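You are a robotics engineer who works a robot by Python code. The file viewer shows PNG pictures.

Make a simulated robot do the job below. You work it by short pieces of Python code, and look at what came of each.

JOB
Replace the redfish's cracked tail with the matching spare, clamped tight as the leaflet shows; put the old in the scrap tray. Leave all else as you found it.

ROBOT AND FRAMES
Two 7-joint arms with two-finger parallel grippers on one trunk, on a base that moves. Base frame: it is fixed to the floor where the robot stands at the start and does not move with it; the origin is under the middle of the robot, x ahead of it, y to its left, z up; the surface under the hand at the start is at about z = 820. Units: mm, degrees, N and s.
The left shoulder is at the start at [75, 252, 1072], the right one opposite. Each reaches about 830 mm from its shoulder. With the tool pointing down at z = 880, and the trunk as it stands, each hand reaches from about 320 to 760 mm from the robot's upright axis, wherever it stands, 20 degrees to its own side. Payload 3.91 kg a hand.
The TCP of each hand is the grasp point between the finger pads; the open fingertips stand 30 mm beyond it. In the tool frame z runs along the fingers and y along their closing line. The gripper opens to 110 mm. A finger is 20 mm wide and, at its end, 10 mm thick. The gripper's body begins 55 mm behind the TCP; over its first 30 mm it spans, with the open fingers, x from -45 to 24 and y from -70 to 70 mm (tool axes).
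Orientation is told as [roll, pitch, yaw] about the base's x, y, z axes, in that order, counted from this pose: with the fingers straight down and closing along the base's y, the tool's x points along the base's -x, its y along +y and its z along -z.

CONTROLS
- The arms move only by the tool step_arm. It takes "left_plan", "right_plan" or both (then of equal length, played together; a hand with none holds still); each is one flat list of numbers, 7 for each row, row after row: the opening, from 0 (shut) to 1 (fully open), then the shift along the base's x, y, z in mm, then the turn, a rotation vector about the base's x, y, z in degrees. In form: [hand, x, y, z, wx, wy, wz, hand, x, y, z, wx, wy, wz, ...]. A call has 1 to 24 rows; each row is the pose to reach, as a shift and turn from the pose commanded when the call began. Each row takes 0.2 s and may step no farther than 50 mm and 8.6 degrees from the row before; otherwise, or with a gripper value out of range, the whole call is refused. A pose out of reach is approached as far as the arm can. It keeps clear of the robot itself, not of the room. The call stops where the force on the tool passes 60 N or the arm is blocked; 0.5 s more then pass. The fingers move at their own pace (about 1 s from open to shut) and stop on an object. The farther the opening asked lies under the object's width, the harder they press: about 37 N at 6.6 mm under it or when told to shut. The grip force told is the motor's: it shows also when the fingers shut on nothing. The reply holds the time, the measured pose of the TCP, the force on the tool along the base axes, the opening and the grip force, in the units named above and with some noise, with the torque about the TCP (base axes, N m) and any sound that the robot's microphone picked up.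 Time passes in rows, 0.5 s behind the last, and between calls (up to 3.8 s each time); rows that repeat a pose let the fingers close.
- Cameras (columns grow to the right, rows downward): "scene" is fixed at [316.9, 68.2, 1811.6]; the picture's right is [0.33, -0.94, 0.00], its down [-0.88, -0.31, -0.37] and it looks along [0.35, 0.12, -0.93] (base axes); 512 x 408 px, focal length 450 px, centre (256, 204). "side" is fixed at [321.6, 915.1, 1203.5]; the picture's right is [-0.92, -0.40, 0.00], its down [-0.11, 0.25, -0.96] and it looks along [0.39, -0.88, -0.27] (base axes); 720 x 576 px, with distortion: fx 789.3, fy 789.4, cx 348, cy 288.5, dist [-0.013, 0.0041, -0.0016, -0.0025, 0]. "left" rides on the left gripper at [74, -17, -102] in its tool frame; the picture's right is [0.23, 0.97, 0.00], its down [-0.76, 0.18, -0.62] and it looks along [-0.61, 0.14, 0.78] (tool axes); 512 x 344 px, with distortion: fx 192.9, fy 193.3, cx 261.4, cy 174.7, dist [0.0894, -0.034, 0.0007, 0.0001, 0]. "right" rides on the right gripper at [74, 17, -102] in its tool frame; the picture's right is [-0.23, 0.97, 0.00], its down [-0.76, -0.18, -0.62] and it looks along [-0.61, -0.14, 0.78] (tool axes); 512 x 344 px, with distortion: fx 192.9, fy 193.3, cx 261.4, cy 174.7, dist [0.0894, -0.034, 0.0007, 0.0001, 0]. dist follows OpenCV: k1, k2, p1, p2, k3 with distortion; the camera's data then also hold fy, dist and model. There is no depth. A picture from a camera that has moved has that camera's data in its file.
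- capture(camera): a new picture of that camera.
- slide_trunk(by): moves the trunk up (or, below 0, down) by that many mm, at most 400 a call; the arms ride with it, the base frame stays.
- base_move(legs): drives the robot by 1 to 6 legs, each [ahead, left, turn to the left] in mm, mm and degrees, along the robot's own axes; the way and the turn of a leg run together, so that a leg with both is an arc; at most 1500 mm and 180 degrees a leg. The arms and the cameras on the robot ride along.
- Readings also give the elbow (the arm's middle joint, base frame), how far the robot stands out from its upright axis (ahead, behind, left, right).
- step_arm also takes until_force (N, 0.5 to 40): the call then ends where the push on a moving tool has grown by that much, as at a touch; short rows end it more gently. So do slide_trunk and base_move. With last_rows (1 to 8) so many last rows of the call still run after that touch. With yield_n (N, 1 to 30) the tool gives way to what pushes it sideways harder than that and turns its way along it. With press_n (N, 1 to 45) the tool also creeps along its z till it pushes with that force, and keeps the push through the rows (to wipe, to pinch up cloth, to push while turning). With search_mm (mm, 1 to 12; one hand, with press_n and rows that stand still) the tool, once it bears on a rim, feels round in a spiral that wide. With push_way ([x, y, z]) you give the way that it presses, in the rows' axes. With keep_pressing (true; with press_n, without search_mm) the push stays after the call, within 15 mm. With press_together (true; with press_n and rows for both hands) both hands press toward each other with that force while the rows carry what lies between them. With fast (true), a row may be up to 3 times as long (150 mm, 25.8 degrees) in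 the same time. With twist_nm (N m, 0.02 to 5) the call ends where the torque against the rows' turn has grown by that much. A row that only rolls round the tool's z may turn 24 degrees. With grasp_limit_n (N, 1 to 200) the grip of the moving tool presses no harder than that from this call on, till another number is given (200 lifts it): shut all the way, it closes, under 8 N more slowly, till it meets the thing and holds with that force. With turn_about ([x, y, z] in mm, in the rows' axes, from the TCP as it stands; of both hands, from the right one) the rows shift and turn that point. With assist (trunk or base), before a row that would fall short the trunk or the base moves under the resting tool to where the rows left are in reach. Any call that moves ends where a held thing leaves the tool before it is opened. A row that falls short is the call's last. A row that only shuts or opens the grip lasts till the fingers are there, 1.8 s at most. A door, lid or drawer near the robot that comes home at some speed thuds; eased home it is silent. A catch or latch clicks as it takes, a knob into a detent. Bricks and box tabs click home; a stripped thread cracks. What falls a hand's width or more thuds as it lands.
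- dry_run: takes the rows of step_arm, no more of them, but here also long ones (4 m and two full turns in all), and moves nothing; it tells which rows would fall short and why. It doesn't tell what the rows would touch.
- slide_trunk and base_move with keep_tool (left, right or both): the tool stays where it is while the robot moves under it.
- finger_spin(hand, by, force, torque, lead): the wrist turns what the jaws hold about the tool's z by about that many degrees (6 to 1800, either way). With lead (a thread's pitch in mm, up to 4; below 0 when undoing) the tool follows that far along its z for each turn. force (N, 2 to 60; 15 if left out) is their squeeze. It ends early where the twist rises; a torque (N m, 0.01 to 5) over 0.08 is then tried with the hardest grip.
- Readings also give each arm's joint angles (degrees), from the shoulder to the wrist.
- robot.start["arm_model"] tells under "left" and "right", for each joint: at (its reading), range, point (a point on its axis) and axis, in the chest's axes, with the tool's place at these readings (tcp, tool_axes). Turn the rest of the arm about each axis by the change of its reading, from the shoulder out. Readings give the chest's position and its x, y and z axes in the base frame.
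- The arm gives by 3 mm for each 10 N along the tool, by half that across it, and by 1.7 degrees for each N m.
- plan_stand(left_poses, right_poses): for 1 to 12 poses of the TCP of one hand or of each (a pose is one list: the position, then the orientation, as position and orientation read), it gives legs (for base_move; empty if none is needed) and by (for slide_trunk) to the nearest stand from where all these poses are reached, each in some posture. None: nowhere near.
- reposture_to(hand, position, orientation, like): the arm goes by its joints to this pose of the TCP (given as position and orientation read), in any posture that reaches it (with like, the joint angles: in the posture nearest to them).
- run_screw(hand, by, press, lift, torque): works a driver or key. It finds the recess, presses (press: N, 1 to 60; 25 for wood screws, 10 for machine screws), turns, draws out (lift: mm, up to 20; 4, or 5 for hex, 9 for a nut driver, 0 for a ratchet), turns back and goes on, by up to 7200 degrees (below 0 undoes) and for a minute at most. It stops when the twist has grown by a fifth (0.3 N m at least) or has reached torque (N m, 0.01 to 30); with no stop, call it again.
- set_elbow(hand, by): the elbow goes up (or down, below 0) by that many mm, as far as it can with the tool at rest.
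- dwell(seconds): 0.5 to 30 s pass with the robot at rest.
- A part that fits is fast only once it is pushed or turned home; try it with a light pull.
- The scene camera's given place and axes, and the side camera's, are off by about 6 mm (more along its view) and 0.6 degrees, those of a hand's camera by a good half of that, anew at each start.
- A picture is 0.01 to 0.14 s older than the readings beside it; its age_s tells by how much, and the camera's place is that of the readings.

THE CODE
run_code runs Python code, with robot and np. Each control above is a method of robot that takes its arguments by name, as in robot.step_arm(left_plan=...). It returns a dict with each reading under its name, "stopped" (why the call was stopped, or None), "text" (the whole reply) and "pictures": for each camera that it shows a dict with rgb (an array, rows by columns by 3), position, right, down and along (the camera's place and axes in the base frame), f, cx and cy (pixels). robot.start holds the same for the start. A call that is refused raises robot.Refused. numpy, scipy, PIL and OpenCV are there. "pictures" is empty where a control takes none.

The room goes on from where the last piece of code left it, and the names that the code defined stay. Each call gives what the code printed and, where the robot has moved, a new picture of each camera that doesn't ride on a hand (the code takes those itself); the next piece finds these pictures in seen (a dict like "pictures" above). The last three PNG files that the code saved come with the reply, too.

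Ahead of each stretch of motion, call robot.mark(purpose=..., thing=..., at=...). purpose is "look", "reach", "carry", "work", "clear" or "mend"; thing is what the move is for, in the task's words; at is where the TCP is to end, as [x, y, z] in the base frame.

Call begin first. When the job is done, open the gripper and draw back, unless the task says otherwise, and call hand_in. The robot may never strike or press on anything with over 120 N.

Request:
begin()

```text
The code runs in /workdir/runs/start0.
time: 0.0
left_position: [343.9, 125.7, 1099.9]
left_orientation: [0.1, 0.0, -0.1]
left_contact_force: [0.5, 0.6, 0.2]
left_moment: [-0.01, 0.0, -0.01]
left_gripper_width: 109.7
left_grip_force: 0.0
left_joint angles: [140.0, 33.4, -66.7, 121.1, 122.0, -108.8, 96.4]
left_elbow: [351.0, 410.8, 1172.7]
right_position: [371.1, -222.6, 1075.1]
right_orientation: [0.1, 0.0, 0.0]
right_contact_force: [0.5, 0.3, -0.4]
right_moment: [0.01, -0.02, 0.0]
right_gripper_width: 110.0
right_grip_force: 0.0
right_joint angles: [130.6, 49.6, -61.1, 124.0, -63.2, 115.2, -98.0]
right_elbow: [307.7, -488.5, 1124.1]
trunk travel left (down, up): [-335.0, 179.0]
robot x, y, heading: [-0.6, -0.7, 0.1]
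stands out: [425.0, 309.0, 485.0, 563.0]
chest position: [59.3, -0.4, 1082.5]
chest axes: [[0.8513, 0.0, -0.5247], [0.0, 1.0, 0.0], [0.5247, 0.0, 0.8513]]
at 0 s; pictures: scene, side
```

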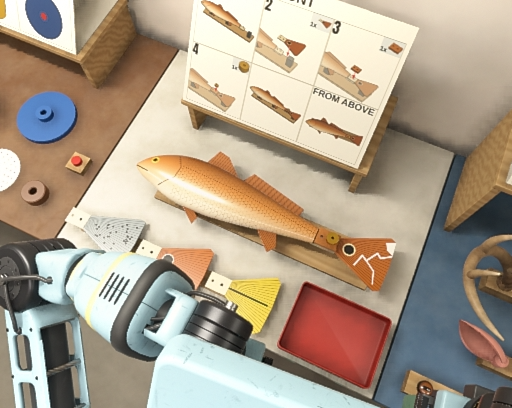

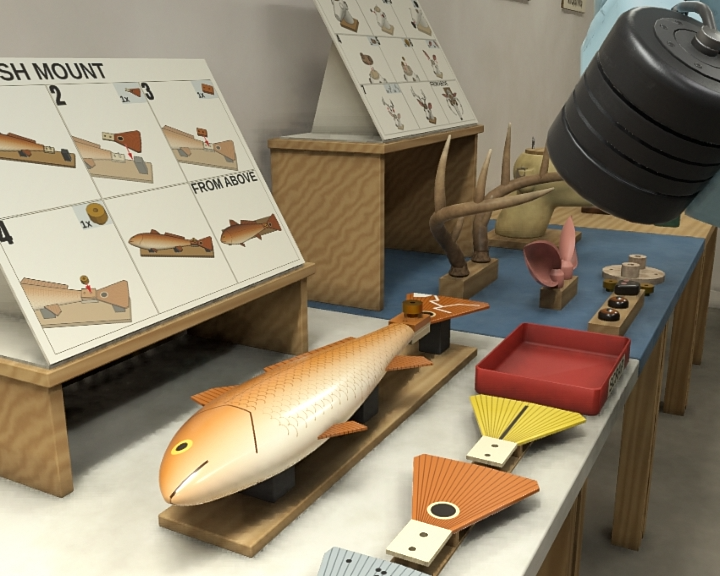

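```python
from PIL import Image
import cv2
def save(p,name,box=None,scale=1):
    im=Image.fromarray(p['rgb'])
    if box: im=im.crop(box)
    if scale!=1: im=im.resize((int(im.width*scale),int(im.height*scale)),Image.LANCZOS)
    im.save(name)
P=robot.start['pictures']
print({k:{kk:vv for kk,vv in v.items() if kk!='rgb'} for k,v in P.items()})
save(P['scene'],'a.png',(170,0,430,190),4)
save(P['side'],'b.png',(0,50,320,380),3)
save(P['scene'],'c.png',(50,130,430,400),3)
print(robot.start.keys()); print(robot.start['arm_model'])
```

```text
{'scene': {'position': array([ 316.9,   68.2, 1811.6]), 'right': array([ 0.3331, -0.9429,  0.    ]), 'down': array([-0.8759, -0.3095, -0.3701]), 'along': array([ 0.349 ,  0.1233, -0.929 ]), 'f': 449.7, 'cx': 256.0, 'cy': 204.0, 'age_s': 0.037}, 'right': {'position': array([ 298.4, -205.8, 1176.8]), 'right': array([2.269e-01, 9.739e-01, 1.000e-04]), 'down': array([ 0.7611, -0.1774,  0.6239]), 'along': array([ 0.6077, -0.1414, -0.7815]), 'f': 192.9, 'cx': 261.4, 'cy': 174.7, 'fy': 193.3, 'dist': array([ 0.0894, -0.034 ,  0.0007,  0.0001,  0.    ]), 'model': 'radial', 'age_s': 0.025}, 'left': {'position': array([ 269.4,  108.1, 1202.3]), 'right': array([-0.2277,  0.9737, -0.0014]), 'down': array([0.7611, 0.1789, 0.6234]), 'along': array([ 0.6073,  0.1409, -0.7819]), 'f': 192.9, 'cx': 261.4, 'cy': 174.7, 'fy': 193.3, 'dist': array([ 0.0894, -0.034 ,  0.0007,  0.0001,  0.    ]), 'model': 'radial', 'age_s': 0.038}, 'side': {'position': array([ 321.6,  915.1, 1203.5]), 'right': array([-0.9153, -0.4027,  0.    ]), 'down': array([-0.1079,  0.2453, -0.9634]), 'along': array([ 0.388 , -0.8818, -0.268 ]), 'f': 789.3, 'cx': 348.0, 'cy': 288.5, 'fy': 789.4, 'dist': array([-0.013 ,  0.0041, -0.0016, -0.0025,  0.    ]), 'model': 'radial', 'age_s': 0.038}}
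dict_keys(['stopped', 'text', 'time', 'left_position', 'left_orientation', 'left_contact_force', 'left_moment', 'left_gripper_width', 'left_grip_force', 'left_joint angles', 'left_elbow', 'right_position', 'right_orientation', 'right_contact_force', 'right_moment', 'right_gripper_width', 'right_grip_force', 'right_joint angles', 'right_elbow', 'trunk travel left (down, up)', 'robot x, y, heading', 'stands out', 'chest position', 'chest axes', 'pictures', 'arm_model'])
{'left': {'at': [140.0, 33.42, -66.7, 121.13, 121.96, -108.78, 96.36], 'range': [[-66.0, 170.0], [-23.0, 147.0], [-147.0, 147.0], [2.0, 144.0], [-164.0, 164.0], [-115.0, 115.0], [-172.0, 172.0]], 'point': [[20.0, 182.0, 0.0], [20.0, 252.0, 0.0], [73.6, 307.0, 63.8], [199.2, 412.3, 232.0], [188.0, 322.1, 279.9], [134.0, 125.5, 325.6], [162.9, 125.5, 278.8]], 'axis': [[0.0, -1.0, 0.0], [-0.766, 0.0, 0.6429], [-0.5365, -0.5508, -0.6393], [0.8436, -0.3302, -0.4235], [0.2584, 0.9409, -0.2189], [-0.8459, 0.1109, -0.5216], [-0.5249, 0.0001, 0.8512]], 'slides': [False, False, False, False, False, False, False], 'tcp': [233.7, 125.5, 163.9], 'tool_axes': [[-0.8512, 0.0002, -0.5249], [0.0002, 1.0, 0.0001], [0.5249, -0.0001, -0.8512]]}, 'right': {'at': [130.57, 49.57, -61.09, 123.97, -63.2, 115.16, -97.97], 'range': [[-66.0, 170.0], [-23.0, 147.0], [-147.0, 147.0], [2.0, 144.0], [-164.0, 164.0], [-115.0, 115.0], [-172.0, 172.0]], 'point': [[20.0, -182.0, 0.0], [20.0, -252.0, 0.0], [69.2, -328.0, 42.1], [189.7, -488.3, 164.4], [193.7, -409.6, 230.4], [169.5, -222.4, 319.9], [198.3, -222.4, 273.0]], 'axis': [[0.0, -1.0, 0.0], [0.6504, 0.0, -0.7596], [0.4926, -0.7612, 0.4218], [-0.8489, -0.3135, 0.4256], [-0.1162, 0.8961, 0.4283], [-0.843, 0.139, -0.5196], [0.5248, 0.0004, -0.8513]], 'slides': [False, False, False, False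, False, False, False], 'tcp': [269.2, -222.3, 158.1], 'tool_axes': [[-0.8513, 0.0003, -0.5248], [0.0, 1.0, 0.0005], [0.5248, 0.0004, -0.8513]]}}
at 0 s; pictures: a.png, b.png, c.png
```

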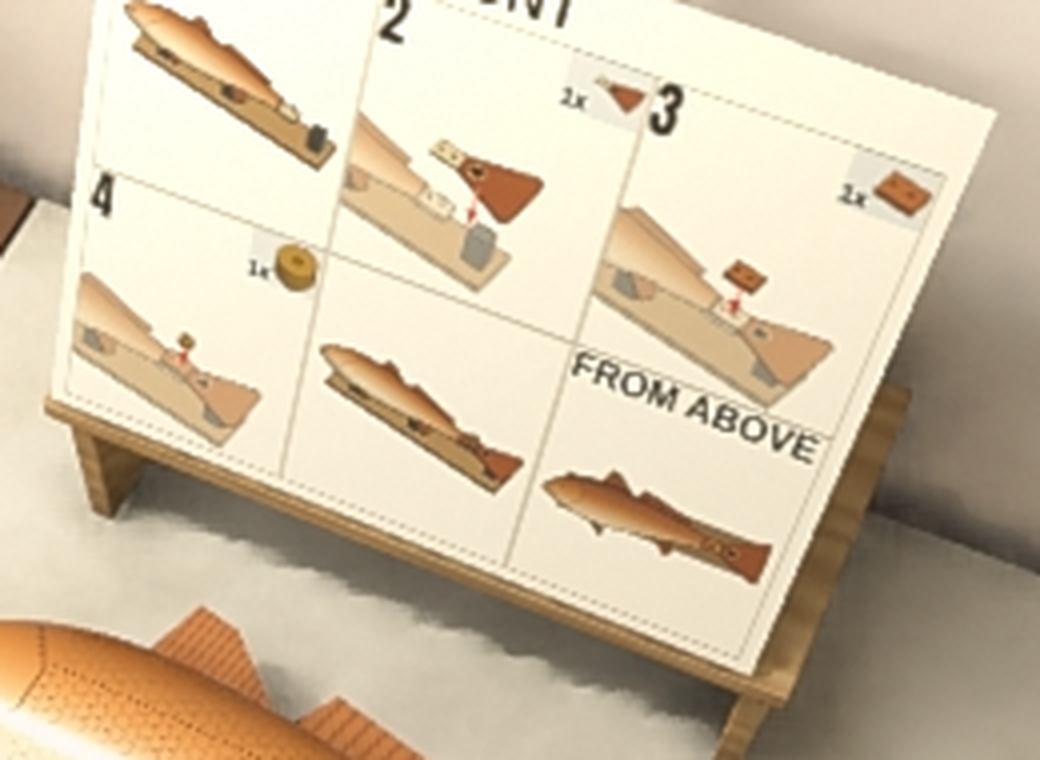

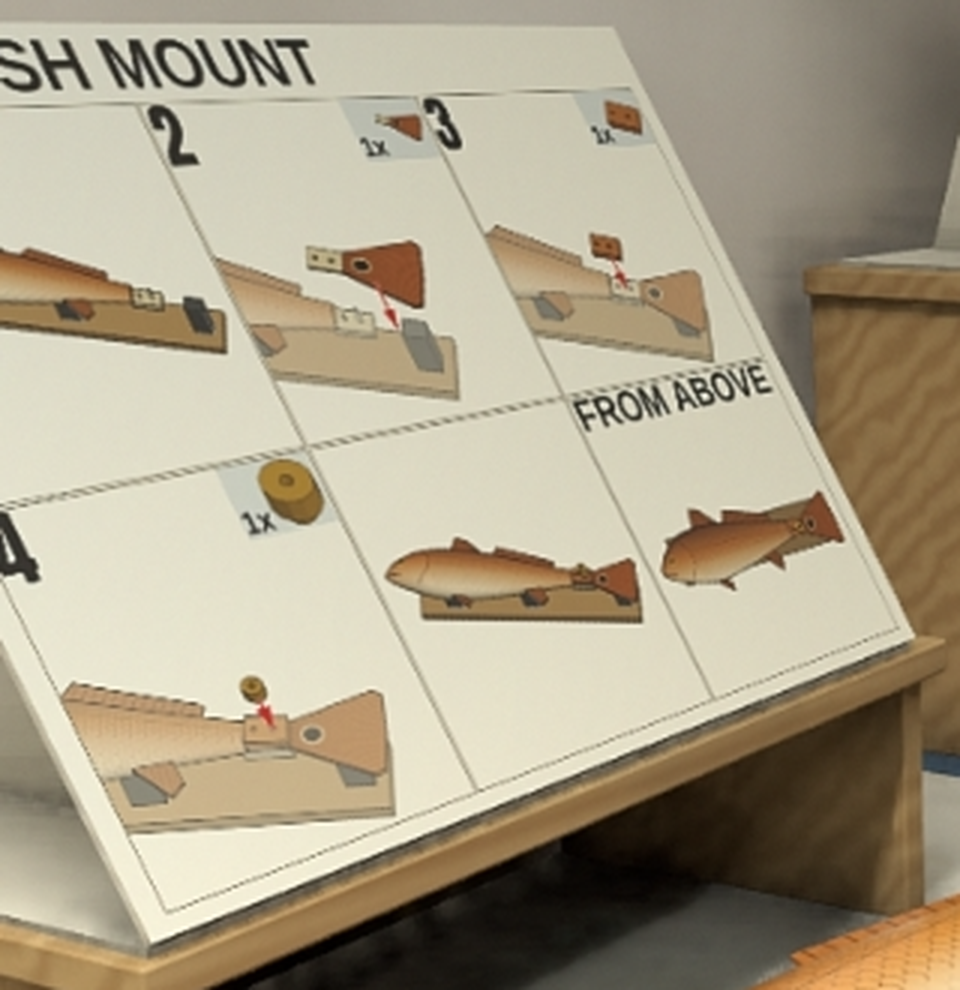

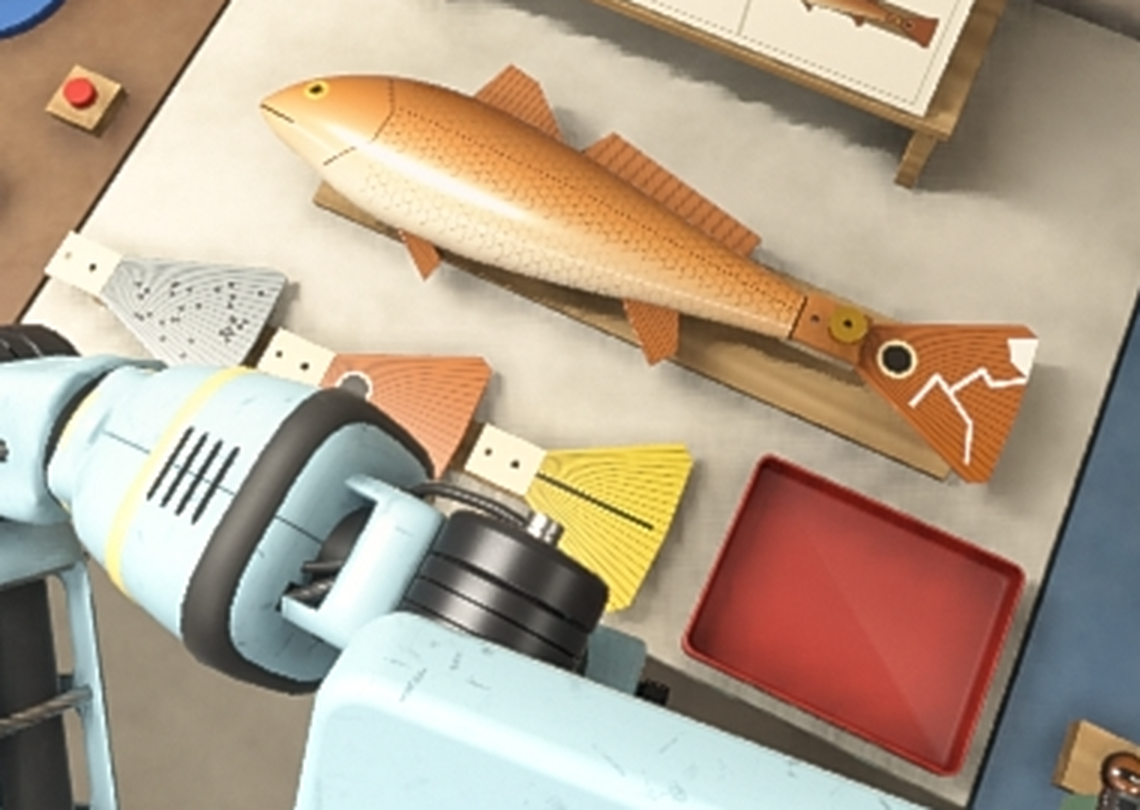

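```python
save(P['left'],'a.png',None,2.5)
save(P['right'],'b.png',None,2.5)
save(P['side'],'c.png',(340,270,660,576),4)
```

```text
at 0 s; pictures: a.png, b.png, c.png
```

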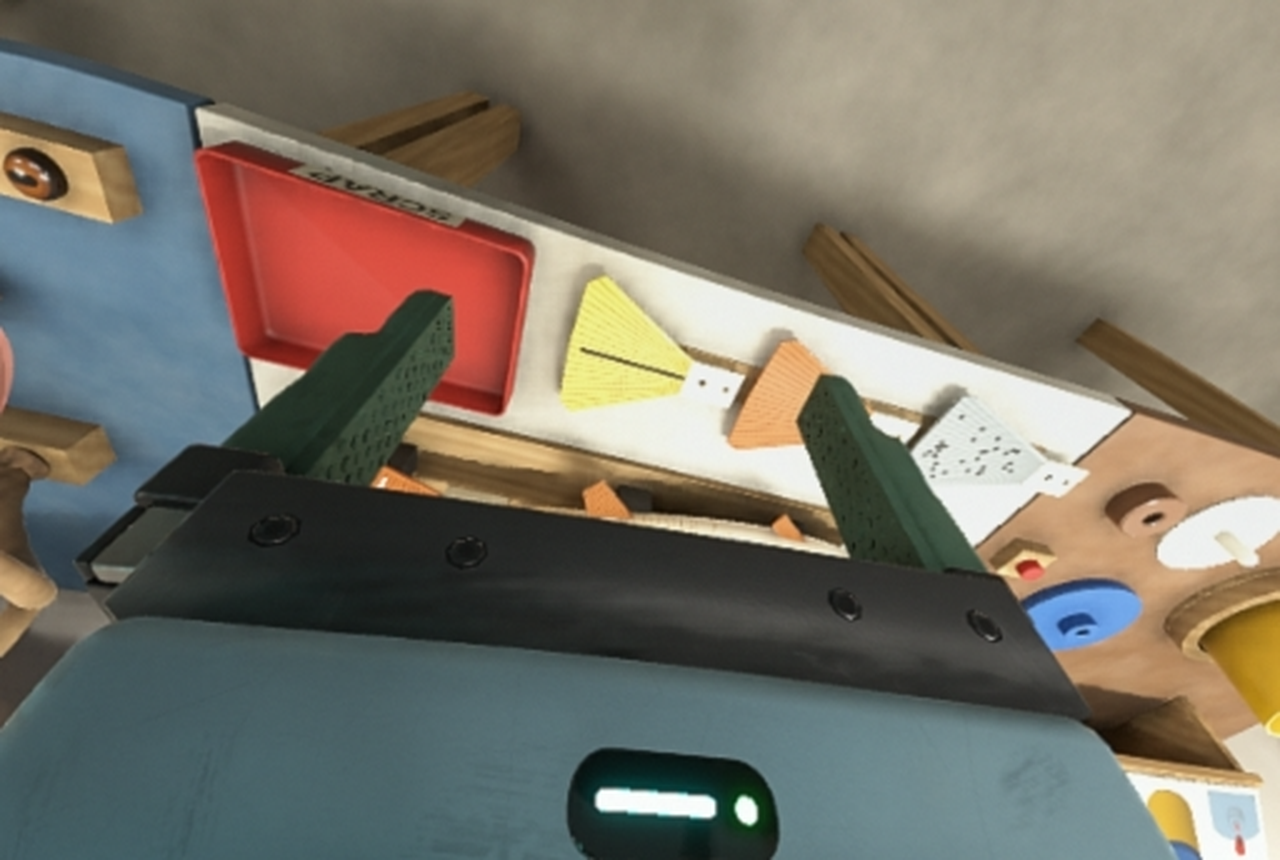

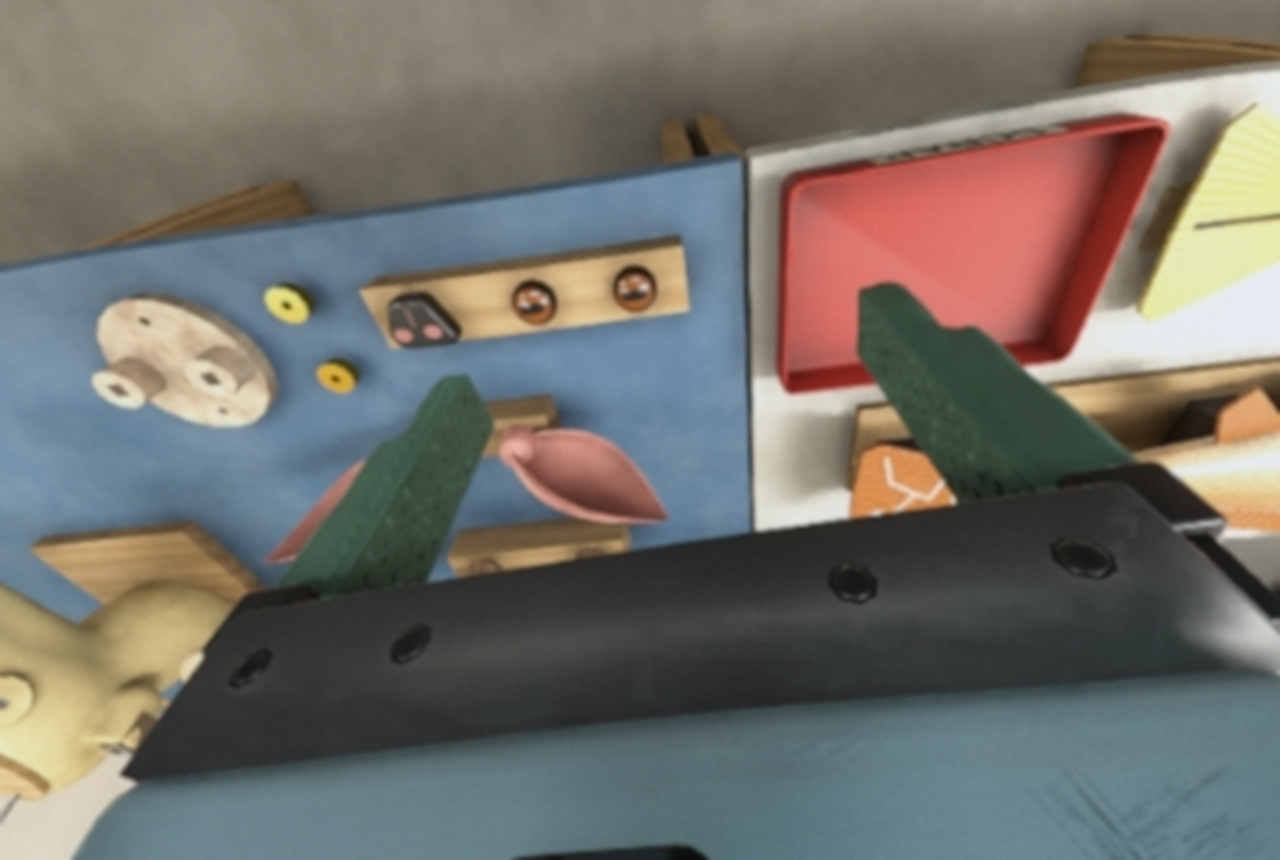

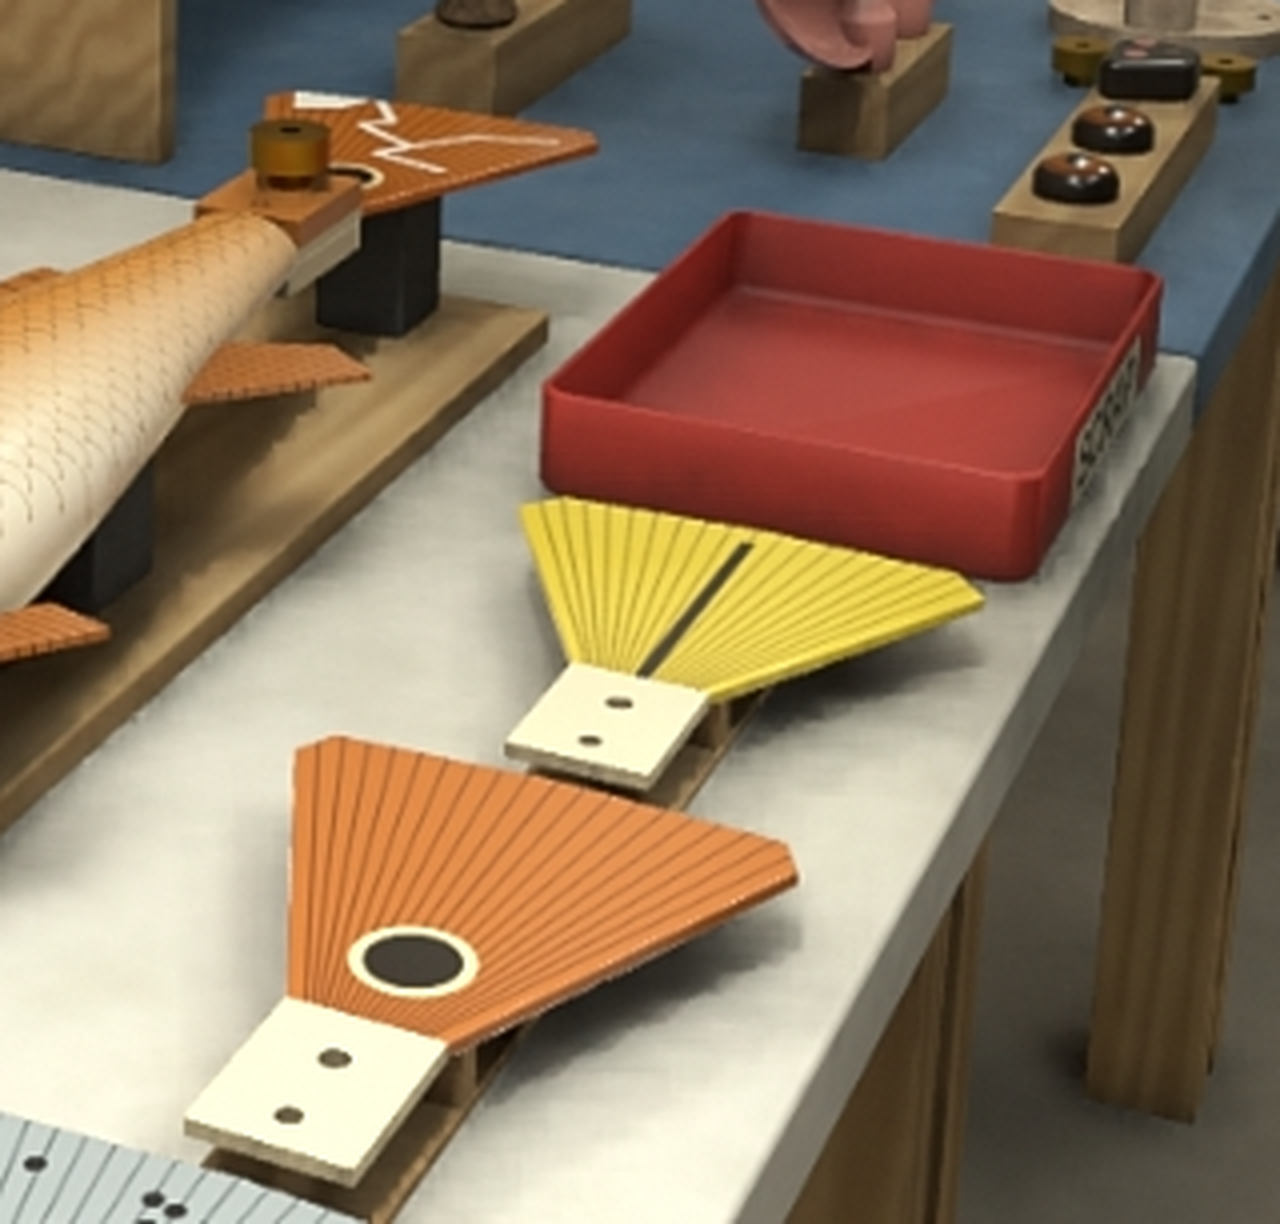

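```python
from scipy.spatial.transform import Rotation as Rot
def K_of(p): return np.array([[p['f'],0,p['cx']],[0,p.get('fy',p['f']),p['cy']],[0,0,1.]])
def D_of(p): return np.array(p.get('dist',np.zeros(5)),float)
def R_of(p):
    M=np.array([p['right'],p['down'],p['along']],float); U,_,Vt=np.linalg.svd(M); return U@Vt
def ray(p,uv):
    n=cv2.undistortPoints(np.array([[uv]],float),K_of(p),D_of(p))[0,0]
    d=R_of(p).T@np.array([n[0],n[1],1]); return np.array(p['position'],float),d/np.linalg.norm(d)
def proj(p,X):
    X=np.atleast_2d(np.array(X,float)); Xc=(R_of(p)@(X-np.array(p['position'])).T).T
    return cv2.projectPoints(Xc,np.zeros(3),np.zeros(3),K_of(p),D_of(p))[0][:,0]
def onz(p,uv,z):
    o,d=ray(p,uv); return o+d*(z-o[2])/d[2]
def tri(obs):
    A=np.zeros((3,3));b=np.zeros(3);rs=[]
    for p,uv in obs:
        o,d=ray(p,uv);M=np.eye(3)-np.outer(d,d);A+=M;b+=M@o;rs.append((o,M))
    X=np.linalg.solve(A,b); return X,[round(float(np.linalg.norm(M@(X-o))),1) for o,M in rs]
def cap(cam,n=6):
    ps=[robot.capture(camera=cam)['pictures'][cam] for i in range(n)]
    p=dict(ps[-1]); p['rgb']=np.clip(np.mean([q['rgb'].astype(float) for q in ps],0)+.5,0,255).astype(np.uint8)
    for k in ['position','right','down','along']: p[k]=np.mean([q[k] for q in ps],0)
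    return p
from PIL import ImageDraw
def zoom(p,name,box,s,pts=None,step=10,ret=False):
    im=Image.fromarray(p['rgb']).crop(box); im=im.resize((im.width*s,im.height*s),Image.BICUBIC)
    d=ImageDraw.Draw(im)
    for u in range((box[0]//step+1)*step,box[2],step):
        x=(u-box[0]+.5)*s; d.line([(x,0),(x,8)],fill=(0,255,255)); d.text((x+2,8),str(u),fill=(0,255,255))
    for v in range((box[1]//step+1)*step,box[3],step):
        y=(v-box[1]+.5)*s; d.line([(0,y),(8,y)],fill=(0,255,255)); d.text((10,y-5),str(v),fill=(0,255,255))
    if pts is not None:
        for u,v in pts:
            x=(u-box[0]+.5)*s;y=(v-box[1]+.5)*s; d.line([(x-5,y),(x+5,y)],fill=(0,255,0)); d.line([(x,y-5),(x,y+5)],fill=(0,255,0))
    if ret: return im
    im.save(name)
def z2p(box,s,x,y): return (box[0]+x/s-.5, box[1]+y/s-.5)
S0=cap('scene');D0=cap('side');L0=cap('left');R0=cap('right')
zoom(S0,'a.png',(300,210,410,300),10)
zoom(D0,'b.png',(375,280,500,370),10)
zoom(S0,'c.png',(125,225,290,340),7)
print(robot.capture(camera='scene')['text'])
```

```text
taken
at 0 s; pictures: a.png, b.png, c.png
```

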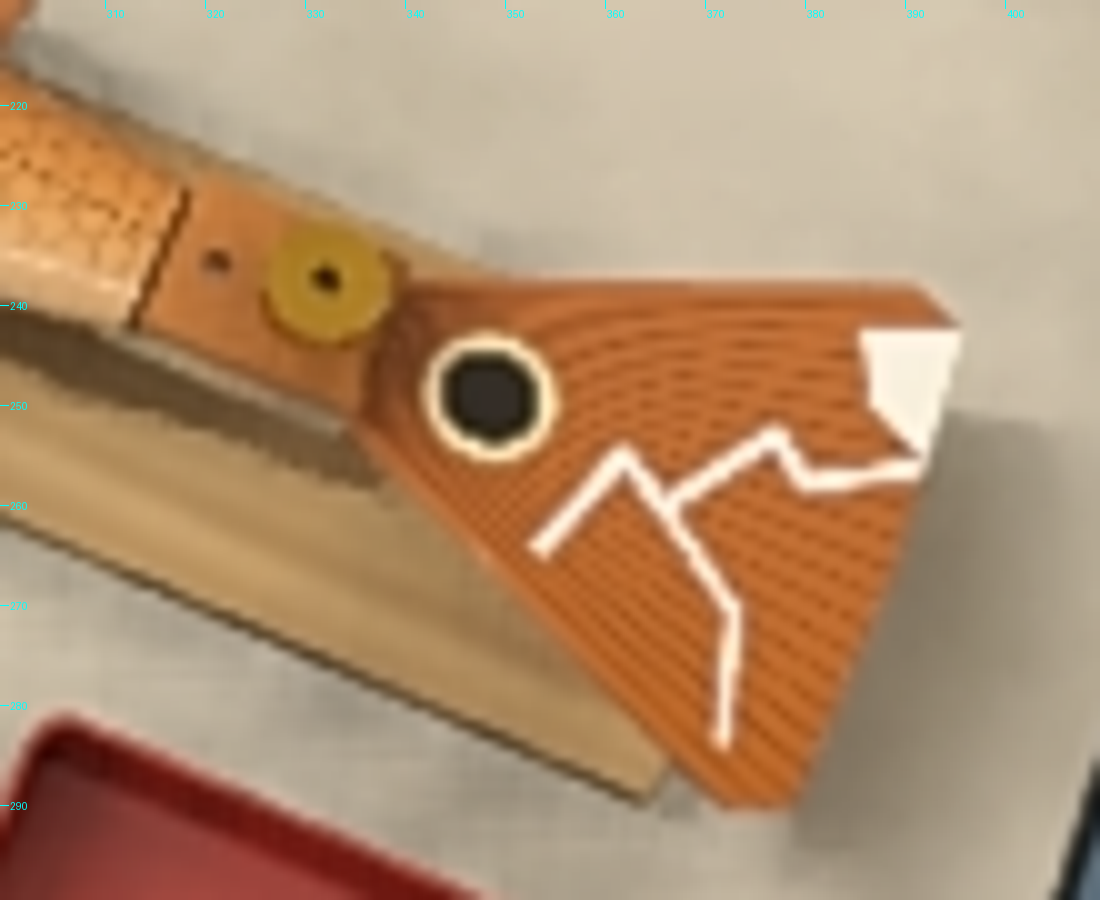

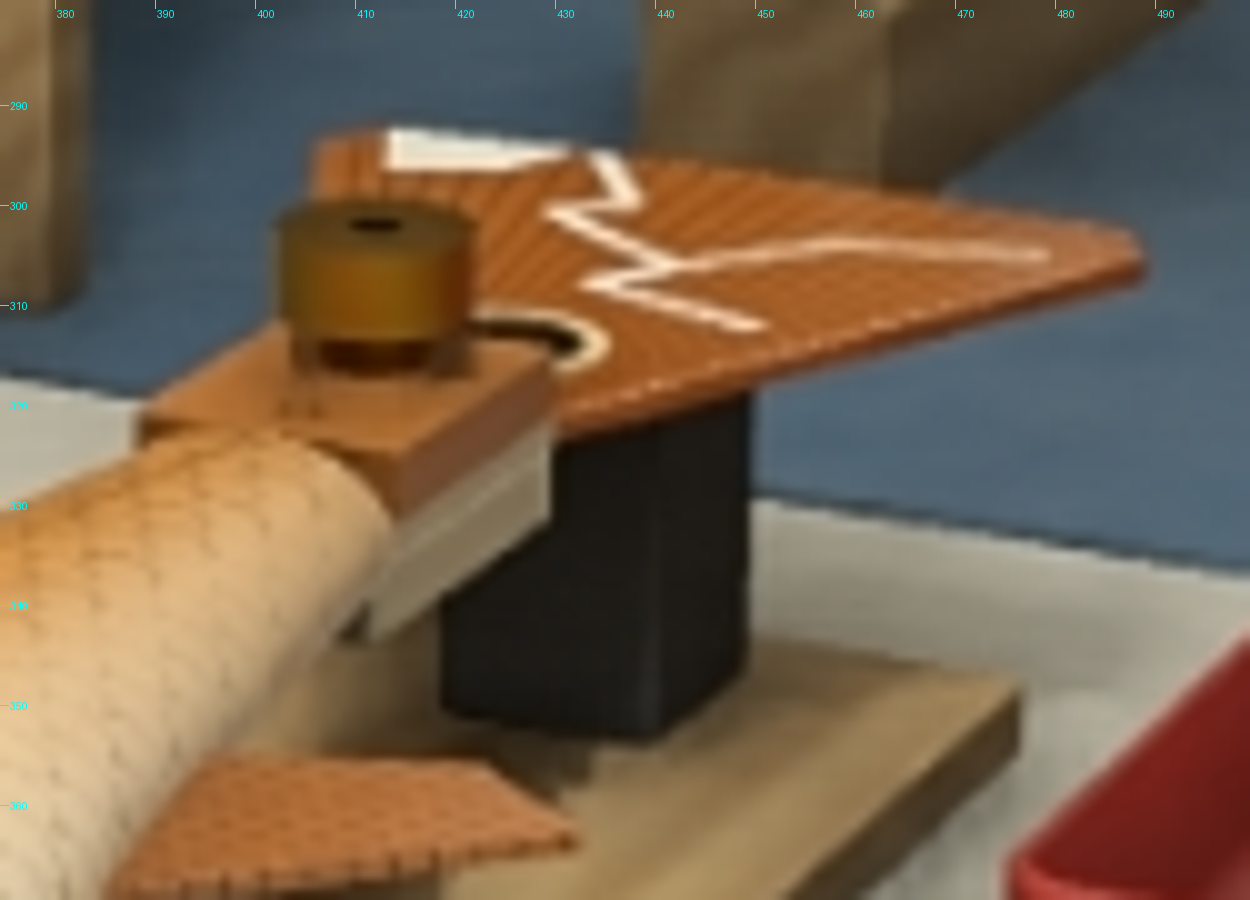

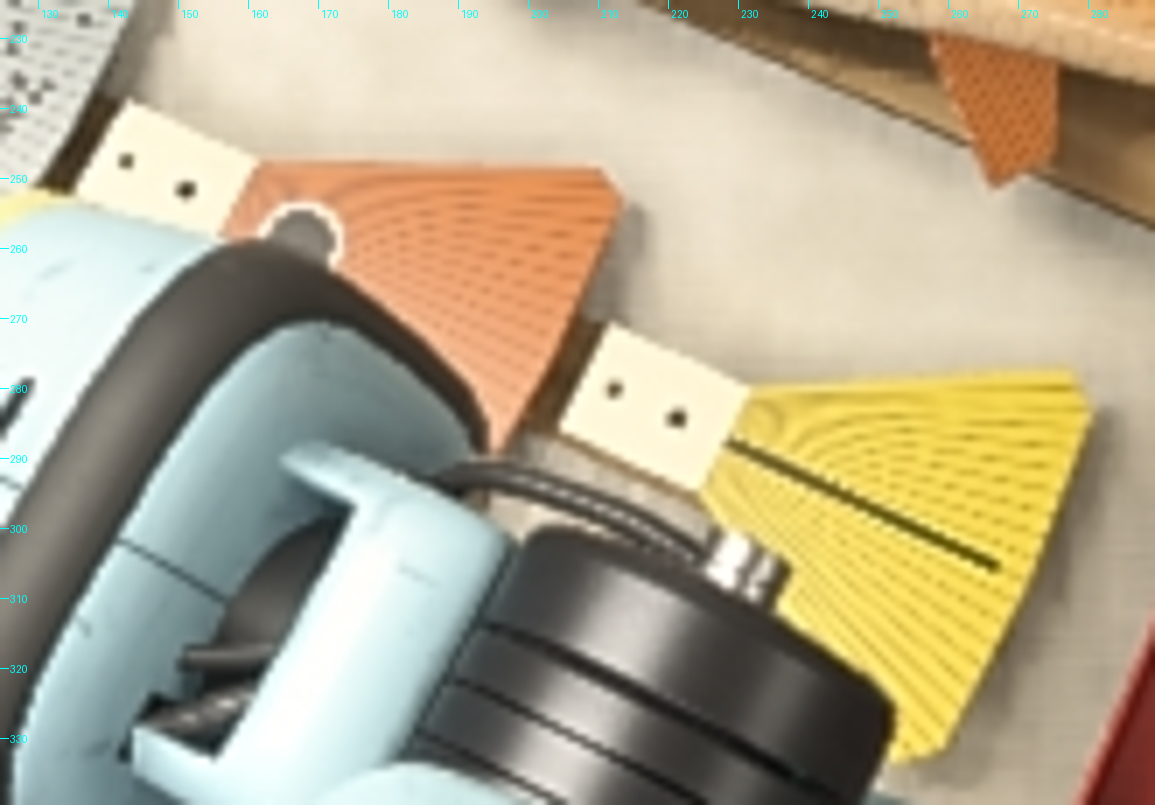

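```python
zoom(D0,'a.png',(375,385,595,576),6)
zoom(L0,'b.png',(215,100,445,210),6)
zoom(R0,'c.png',(290,30,512,220),6)
```

```text
at 0 s; pictures: a.png, b.png, c.png
```

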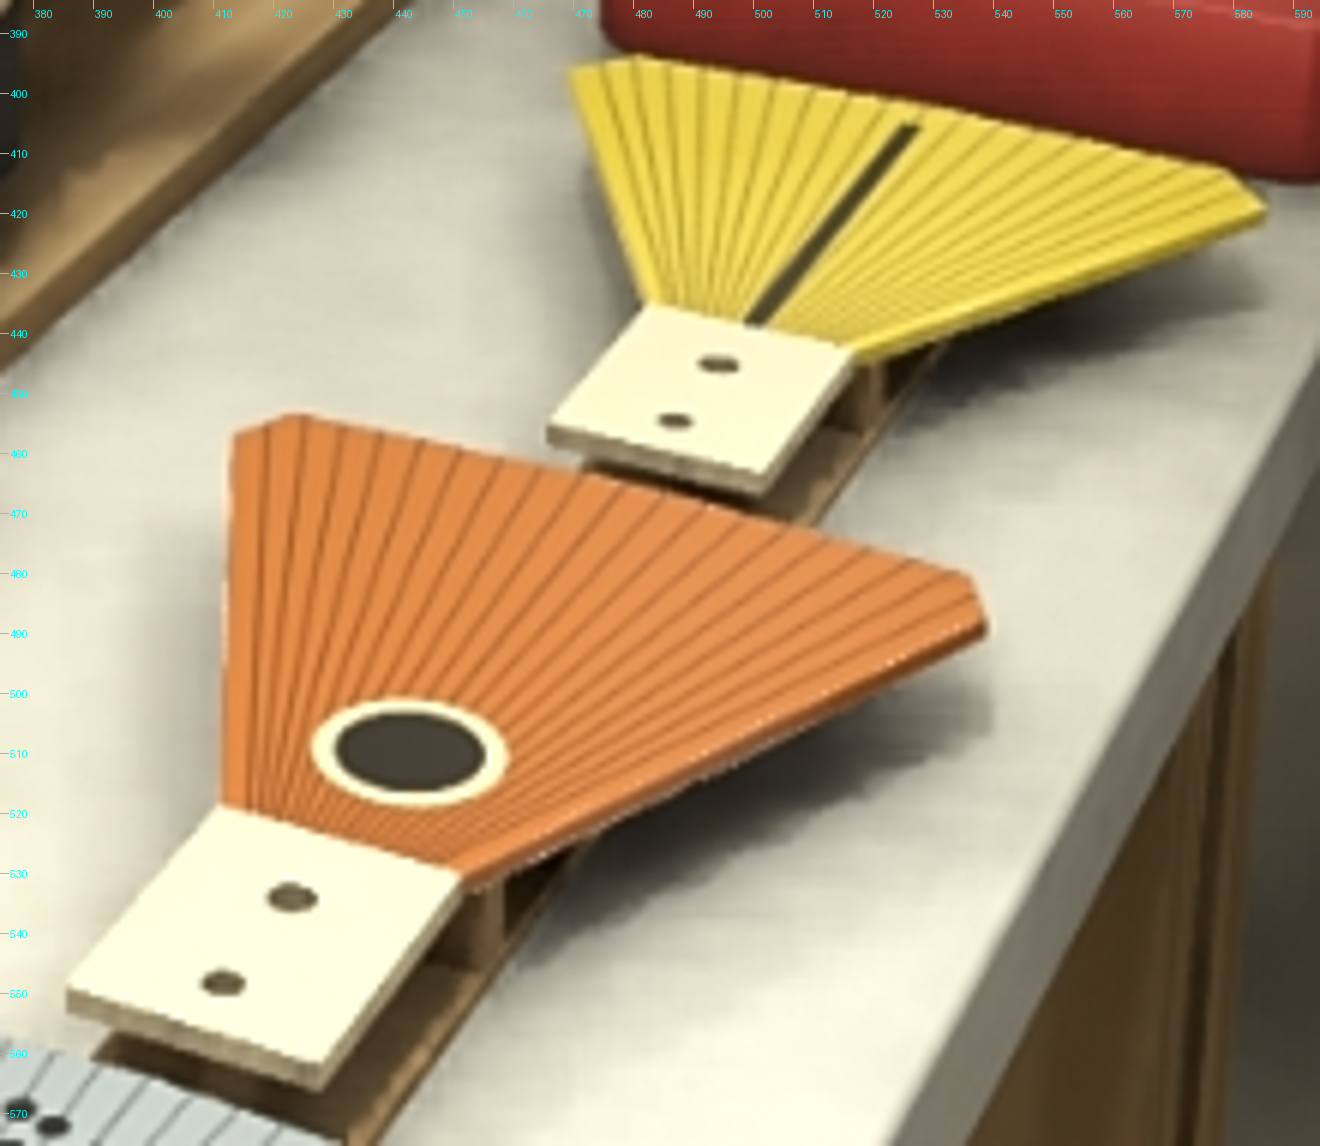

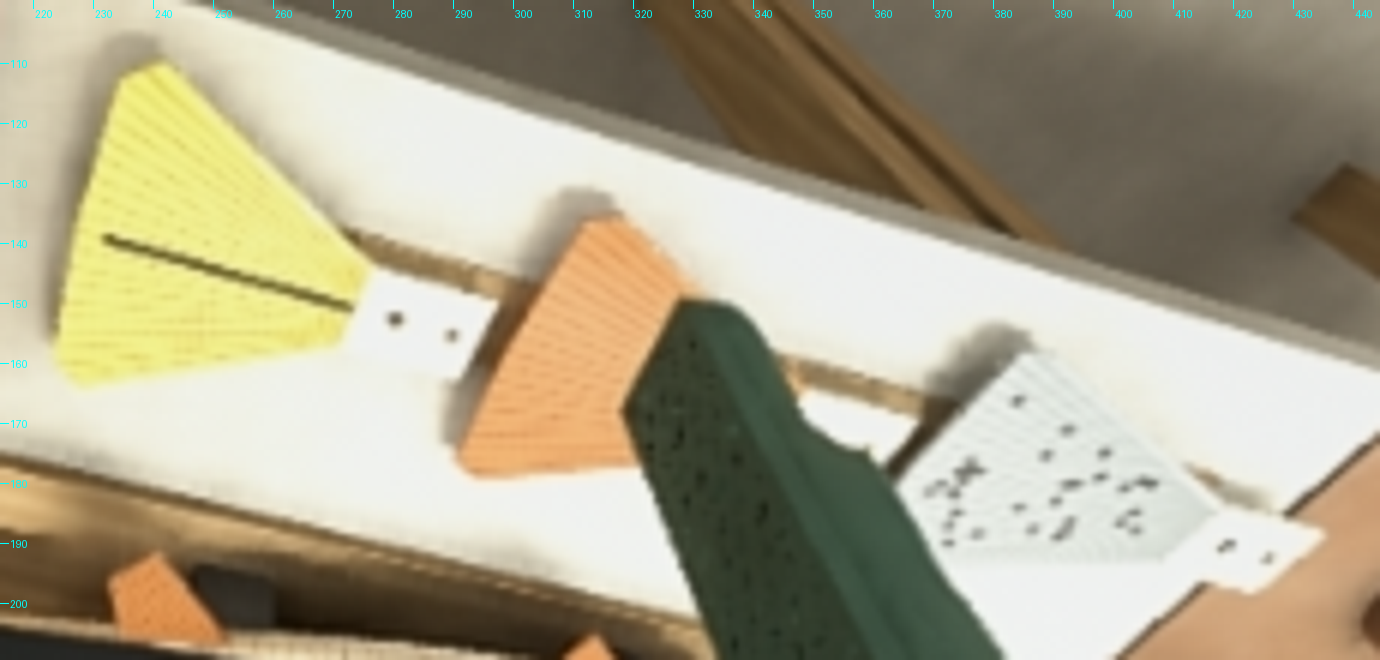

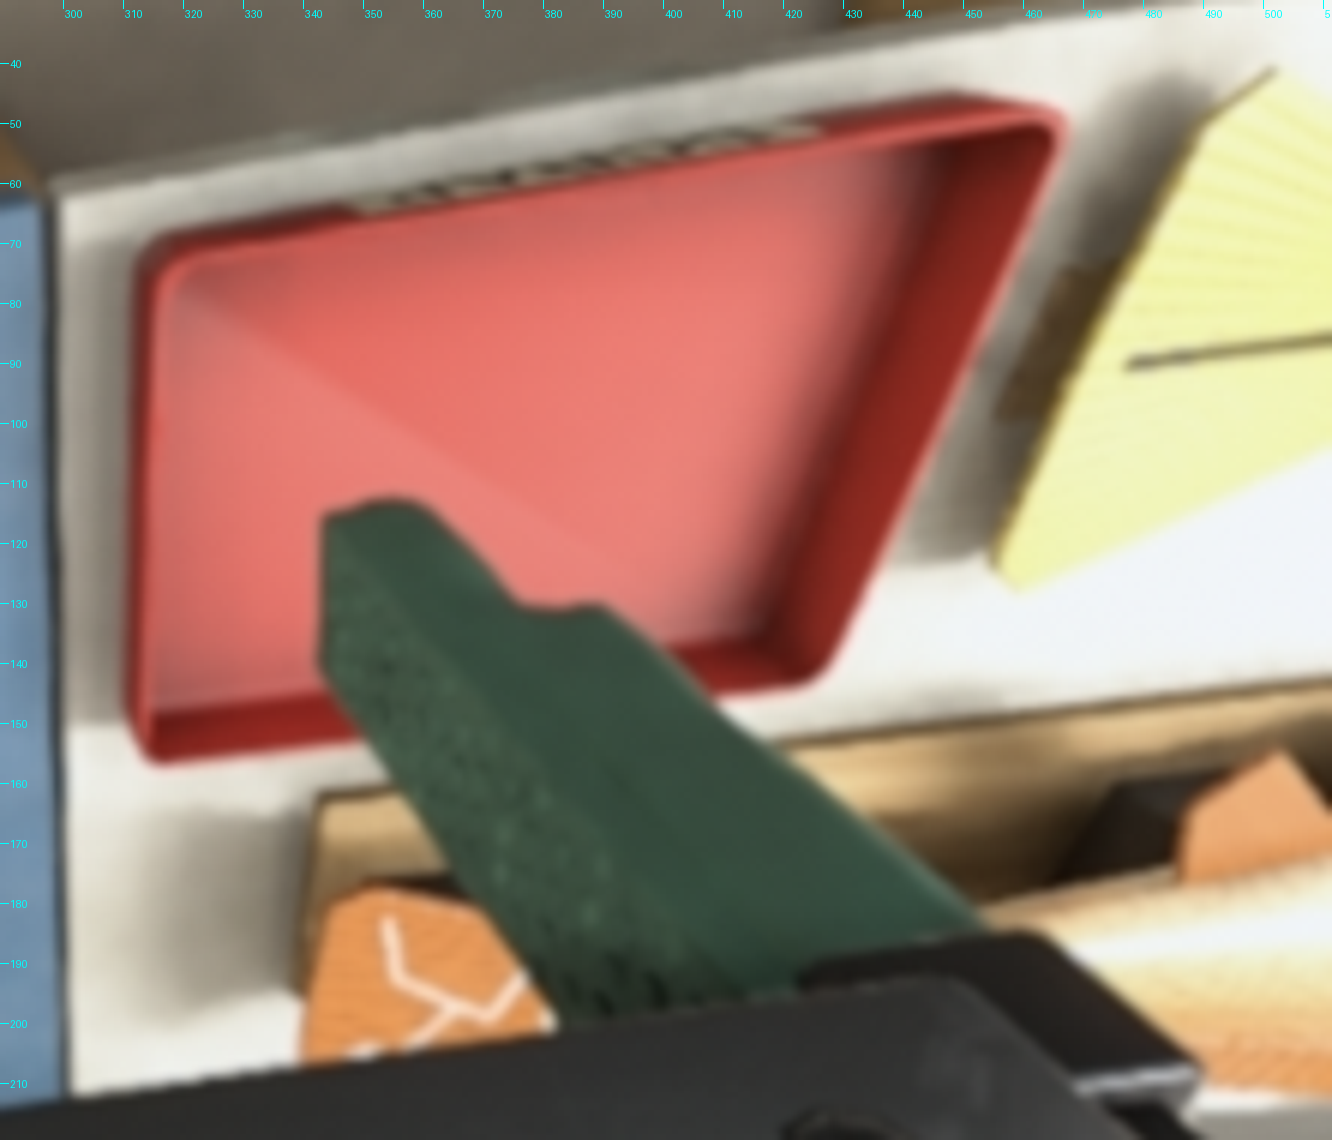

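```python
from scipy.optimize import least_squares
OBS=[] # (camname, pic, name, uv)
def add(cam,p,box,s,d):
    for k,(x,y) in d.items(): OBS.append((cam,p,k,z2p(box,s,x,y)))
add('scene',S0,(300,210),10,dict(nut=(325,277),ph=(217,262),c1=(722,748),c2=(735,607),cj=(667,505),cp=(622,455),ce=(537,553),cp2=(776,433),cb=(808,484)))
add('side',D0,(375,280),10,dict(nut=(377,224),ph=(300,408),c1=(1048,256),c2=(845,243),cj=(680,266),cp=(590,286),ce=(760,327),cp2=(550,211),cb=(636,203)))
add('scene',S0,(125,225),7,dict(o1=(126,161),o2=(186,189),y1=(614,389),y2=(677,418),ye=(997,567),ys=(729,441),oa=(128,99),ob=(259,159),ya=(611,321),yb=(751,386),yc=(700,492),yd=(558,428),oe=(301,240)))
add('side',D0,(375,385),6,dict(o1=(223,983),o2=(292,897),oe=(410,752),y1=(675,420),y2=(718,364),ye=(912,125),ys=(752,324),oa=(67,987),ob=(220,803),ya=(547,425),yb=(648,302),yc=(856,349),yd=(762,478)))
add('left',L0,(215,100),6,dict(y1=(452,335),y2=(395,319),ye=(104,238),ys=(353,309)))
add('right',R0,(290,30),6,dict(ye=(1127,364),c1=(387,918),c2=(399,976),cj=(456,1005),cp=(490,1017)))
CAMS=['scene','side','left','right']
CORR={c:np.zeros(6) for c in CAMS}
def fix(p,cam,c=None):
    c=CORR[cam] if c is None else c
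    R=R_of(p); q=dict(p); q['position']=np.array(p['position'])+R.T@c[:3]
    R2=Rot.from_rotvec(np.radians(c[3:])).as_matrix()@R
    q['right'],q['down'],q['along']=R2; return q
def BA(extra=None,verbose=True):
    names=sorted({o[2] for o in OBS if sum(1 for q in OBS if q[2]==o[2])>1})
    X0=np.array([tri([(o[1],o[3]) for o in OBS if o[2]==n])[0] for n in names])
    def res(x):
        C={c:x[6*i:6*i+6] for i,c in enumerate(CAMS)}; X=dict(zip(names,x[24:].reshape(-1,3)))
        r=[];cache={}
        for cam,p,n,uv in OBS:
            if n in X:
                if id(p) not in cache: cache[id(p)]=fix(p,cam,C[cam])
                r+=list((proj(cache[id(p)],X[n])[0]-uv)/0.35)
        for c in CAMS:
            s=np.array([3.5,3.5,6,.4,.4,.4])*(1 if c in('scene','side') else .55); r+=list(C[c]/s)
        if extra: r+=list(extra(X,C))
        return np.array(r)
    s=least_squares(res,np.r_[np.zeros(24),X0.ravel()],loss='soft_l1',f_scale=2)
    for i,c in enumerate(CAMS): CORR[c]=s.x[6*i:6*i+6]
    X=dict(zip(names,s.x[24:].reshape(-1,3)))
    sd=np.sqrt(np.diag(np.linalg.inv(s.jac.T@s.jac)))[24:].reshape(-1,3)
    if verbose:
        print('cost',s.cost,len(s.fun)); print({c:CORR[c].round(2) for c in CAMS})
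        for n,e in zip(names,sd): print(n,X[n].round(1),e.round(1))
    return X
np.set_printoptions(suppress=True,precision=2,linewidth=150)
def flat(X,C):
    r=[]
    for g in (['c1','c2','cj','cp','ce','cp2','cb'],['o1','o2','oe','oa','ob','y1','y2','ye','ys','ya','yb','yc','yd']):
        z=np.array([X[n][2] for n in g if n in X]); r+=list((z-z.mean())/0.4)
    return r
X=BA(flat)
```

```text
cost 12.339514311099041 150
{'scene': array([ 1.02,  0.27, -1.52, -0.01,  0.05,  0.22]), 'side': array([ 0.43, -3.03,  4.4 ,  0.18,  0.21, -0.33]), 'left': array([ 2.6 ,  0.23, -0.51,  0.04, -0.21, -0.14]), 'right': array([-1.09, -0.24,  4.17,  0.02,  0.17,  0.01])}
c1 [575.2 -93.9 893.5] [3.  2.  3.2]
c2 [602.7 -89.  893.5] [3.1 2.  3.3]
cb [634.7 -97.1 893.4] [3.2 2.2 3.3]
ce [601.7 -47.4 893.6] [3.  2.1 3.2]
cj [620.1 -70.3 893.5] [3.1 2.  3.3]
cp [628.6 -58.8 893.2] [3.1 2.  3.3]
cp2 [643.9 -88.1 893.5] [3.2 2.2 3.3]
nut [634.5  12.7 920.8] [3.  2.  3.1]
o1 [496.8 400.3 843. ] [2.3 2.6 3.1]
o2 [494.8 378.3 843.1] [2.2 2.6 3.1]
oa [515.4 408.8 842.8] [2.3 2.7 3.1]
ob [511.4 360.4 843.1] [2.3 2.5 3.1]
oe [491.2 337.2 842.9] [2.2 2.5 3.1]
ph [636.6  34.1 902.7] [2.9 2.1 3.2]
y1 [481.2 226.  843.1] [2.2 2.1 3.1]
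y2 [479.5 204.  843.1] [2.2 2.1 3.1]
ya [500.1 235.1 843. ] [2.3 2.2 3.1]
yb [496.1 186.3 843.2] [2.3 2.1 3.1]
yc [459.9 189.5 843.1] [2.2 2.1 3.1]
yd [464.  238.5 842.8] [2.2 2.2 3.1]
ye [469.7  96.2 843.2] [2.3 2.  3.1]
ys [478.  187.1 843.1] [2.2 2.  3.1]
at 0 s; pictures: none, as the robot has not moved
```

```python
S=fix(S0,'scene');D=fix(D0,'side');L=fix(L0,'left');Rr=fix(R0,'right')
def sz(x,y,z,box=(300,210),s=10,p=None): return onz(p or S,z2p(box,s,x,y),z).round(1)
print('plate corner near-head',tri([(S,z2p((300,210),10,137,325)),(D,z2p((375,280),10,397,457))]))
print('plate corner near-tail',tri([(S,z2p((300,210),10,352,412)),(D,z2p((375,280),10,555,347))]))
print('plate corner far-head',tri([(S,z2p((300,210),10,196,172)),(D,z2p((375,280),10,136,415))]))
for z in (902,903,904):
  print(z,[sz(x,y,z,(375,280),10,D) for x,y in [(397,457),(555,347),(136,415)]])
print('old tail',[sz(x,y,893.5) for x,y in [(412,281),(918,285),(962,328),(795,803),(722,805),(352,420),(490,397)]])
print('new tail',[sz(x,y,843,(375,385),6,D) for x,y in [(67,987),(220,803),(232,435),(295,412),(968,573),(987,618),(463,875),(321,1067)]])
print('board',tri([(S,z2p((300,210),10,648,790)),(D,z2p((375,280),10,1020,682))]))
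print('tray rim',[onz(S,uv,855).round(0) for uv in [(305,281),(392,320),(369,389),(277,346)]])
print('tray rim D',[sz(x,y,855,(340,270),4,D) for x,y in [(545,385),(733,210),(1165,268),(1035,480)]])
print('tray bottom D',[sz(x,y,820,(340,270),4,D) for x,y in [(543,487),(1025,582)]])
print('table corners',[onz(S,uv,820).round(0) for uv in [(453,153),(372,398),(184,50),(62,233)]])
print('leaflet shelf',tri([(S,(367,175)),(D,(315,263))]), onz(S,(353,191),820),onz(S,(197,129),820))
print('leaflet top',tri([(S,(418.7,27.5)),(D,(204.3,59))]))
zoom(D0,'a.png',(60,110,250,200),7)
zoom(D0,'b.png',(0,190,290,340),5)
zoom(S0,'c.png',(240,130,470,408),4)
```

```text
plate corner near-head (array([618.82,  46.19, 902.  ]), [0.9, 0.9])
plate corner near-tail (array([615.04,  -1.83, 902.61]), [0.3, 0.3])
plate corner far-head (array([654.52,  44.1 , 902.58]), [0.1, 0.1])
902 [array([619.9,  45.6, 902. ]), array([616. ,  -3.9, 902. ]), array([655.1,  42.5, 902. ])]
903 [array([618.9,  48.5, 903. ]), array([615. ,  -0.9, 903. ]), array([654. ,  45.4, 903. ])]
904 [array([617.9,  51.3, 904. ]), array([614. ,   2.2, 904. ]), array([652.9,  48.2, 904. ])]
old tail [array([649.9,  -6.7, 893.5]), array([ 685.5, -108.7,  893.5]), array([ 679.3, -119.8,  893.5]), array([ 568.6, -110.7,  893.5]), array([563.2, -96.7, 893.5]), array([616. ,  -3.1, 893.5]), array([630.7, -29.2, 893.5])]
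new tail [array([515.2, 409.2, 843. ]), array([511.4, 360.3, 843. ]), array([545.6, 258.1, 843. ]), array([538.8, 246.7, 843. ]), array([428.3, 256.3, 843. ]), array([423.1, 268.6, 843. ]), array([475.3, 364.2, 843. ]), array([479.4, 412.6, 843. ])]
board (array([576.68, -91.54, 833.06]), [0.5, 0.5])
tray rim [array([544.,  36., 855.]), array([ 527., -159.,  855.]), array([ 382., -147.,  855.]), array([397.,  50., 855.])]
tray rim D [array([545.5,  30.3, 855. ]), array([ 528.4, -161.1,  855. ]), array([ 381.8, -154.2,  855. ]), array([399.5,  48.6, 855. ])]
tray bottom D [array([545.8,  26.3, 820. ]), array([400.5,  40.1, 820. ])]
table corners [array([ 983., -216.,  820.]), array([ 370., -165.,  820.]), array([1052.,  540.,  820.]), array([470., 598., 820.])]
leaflet shelf (array([783.07, -16.85, 949.85]), [0.8, 0.8]) [799.63  -8.64 820.  ] [832.26 410.3  820.  ]
leaflet top (array([ 935.61,   -4.72, 1215.96]), [0.9, 0.9])
at 0 s; pictures: a.png, b.png, c.png
```

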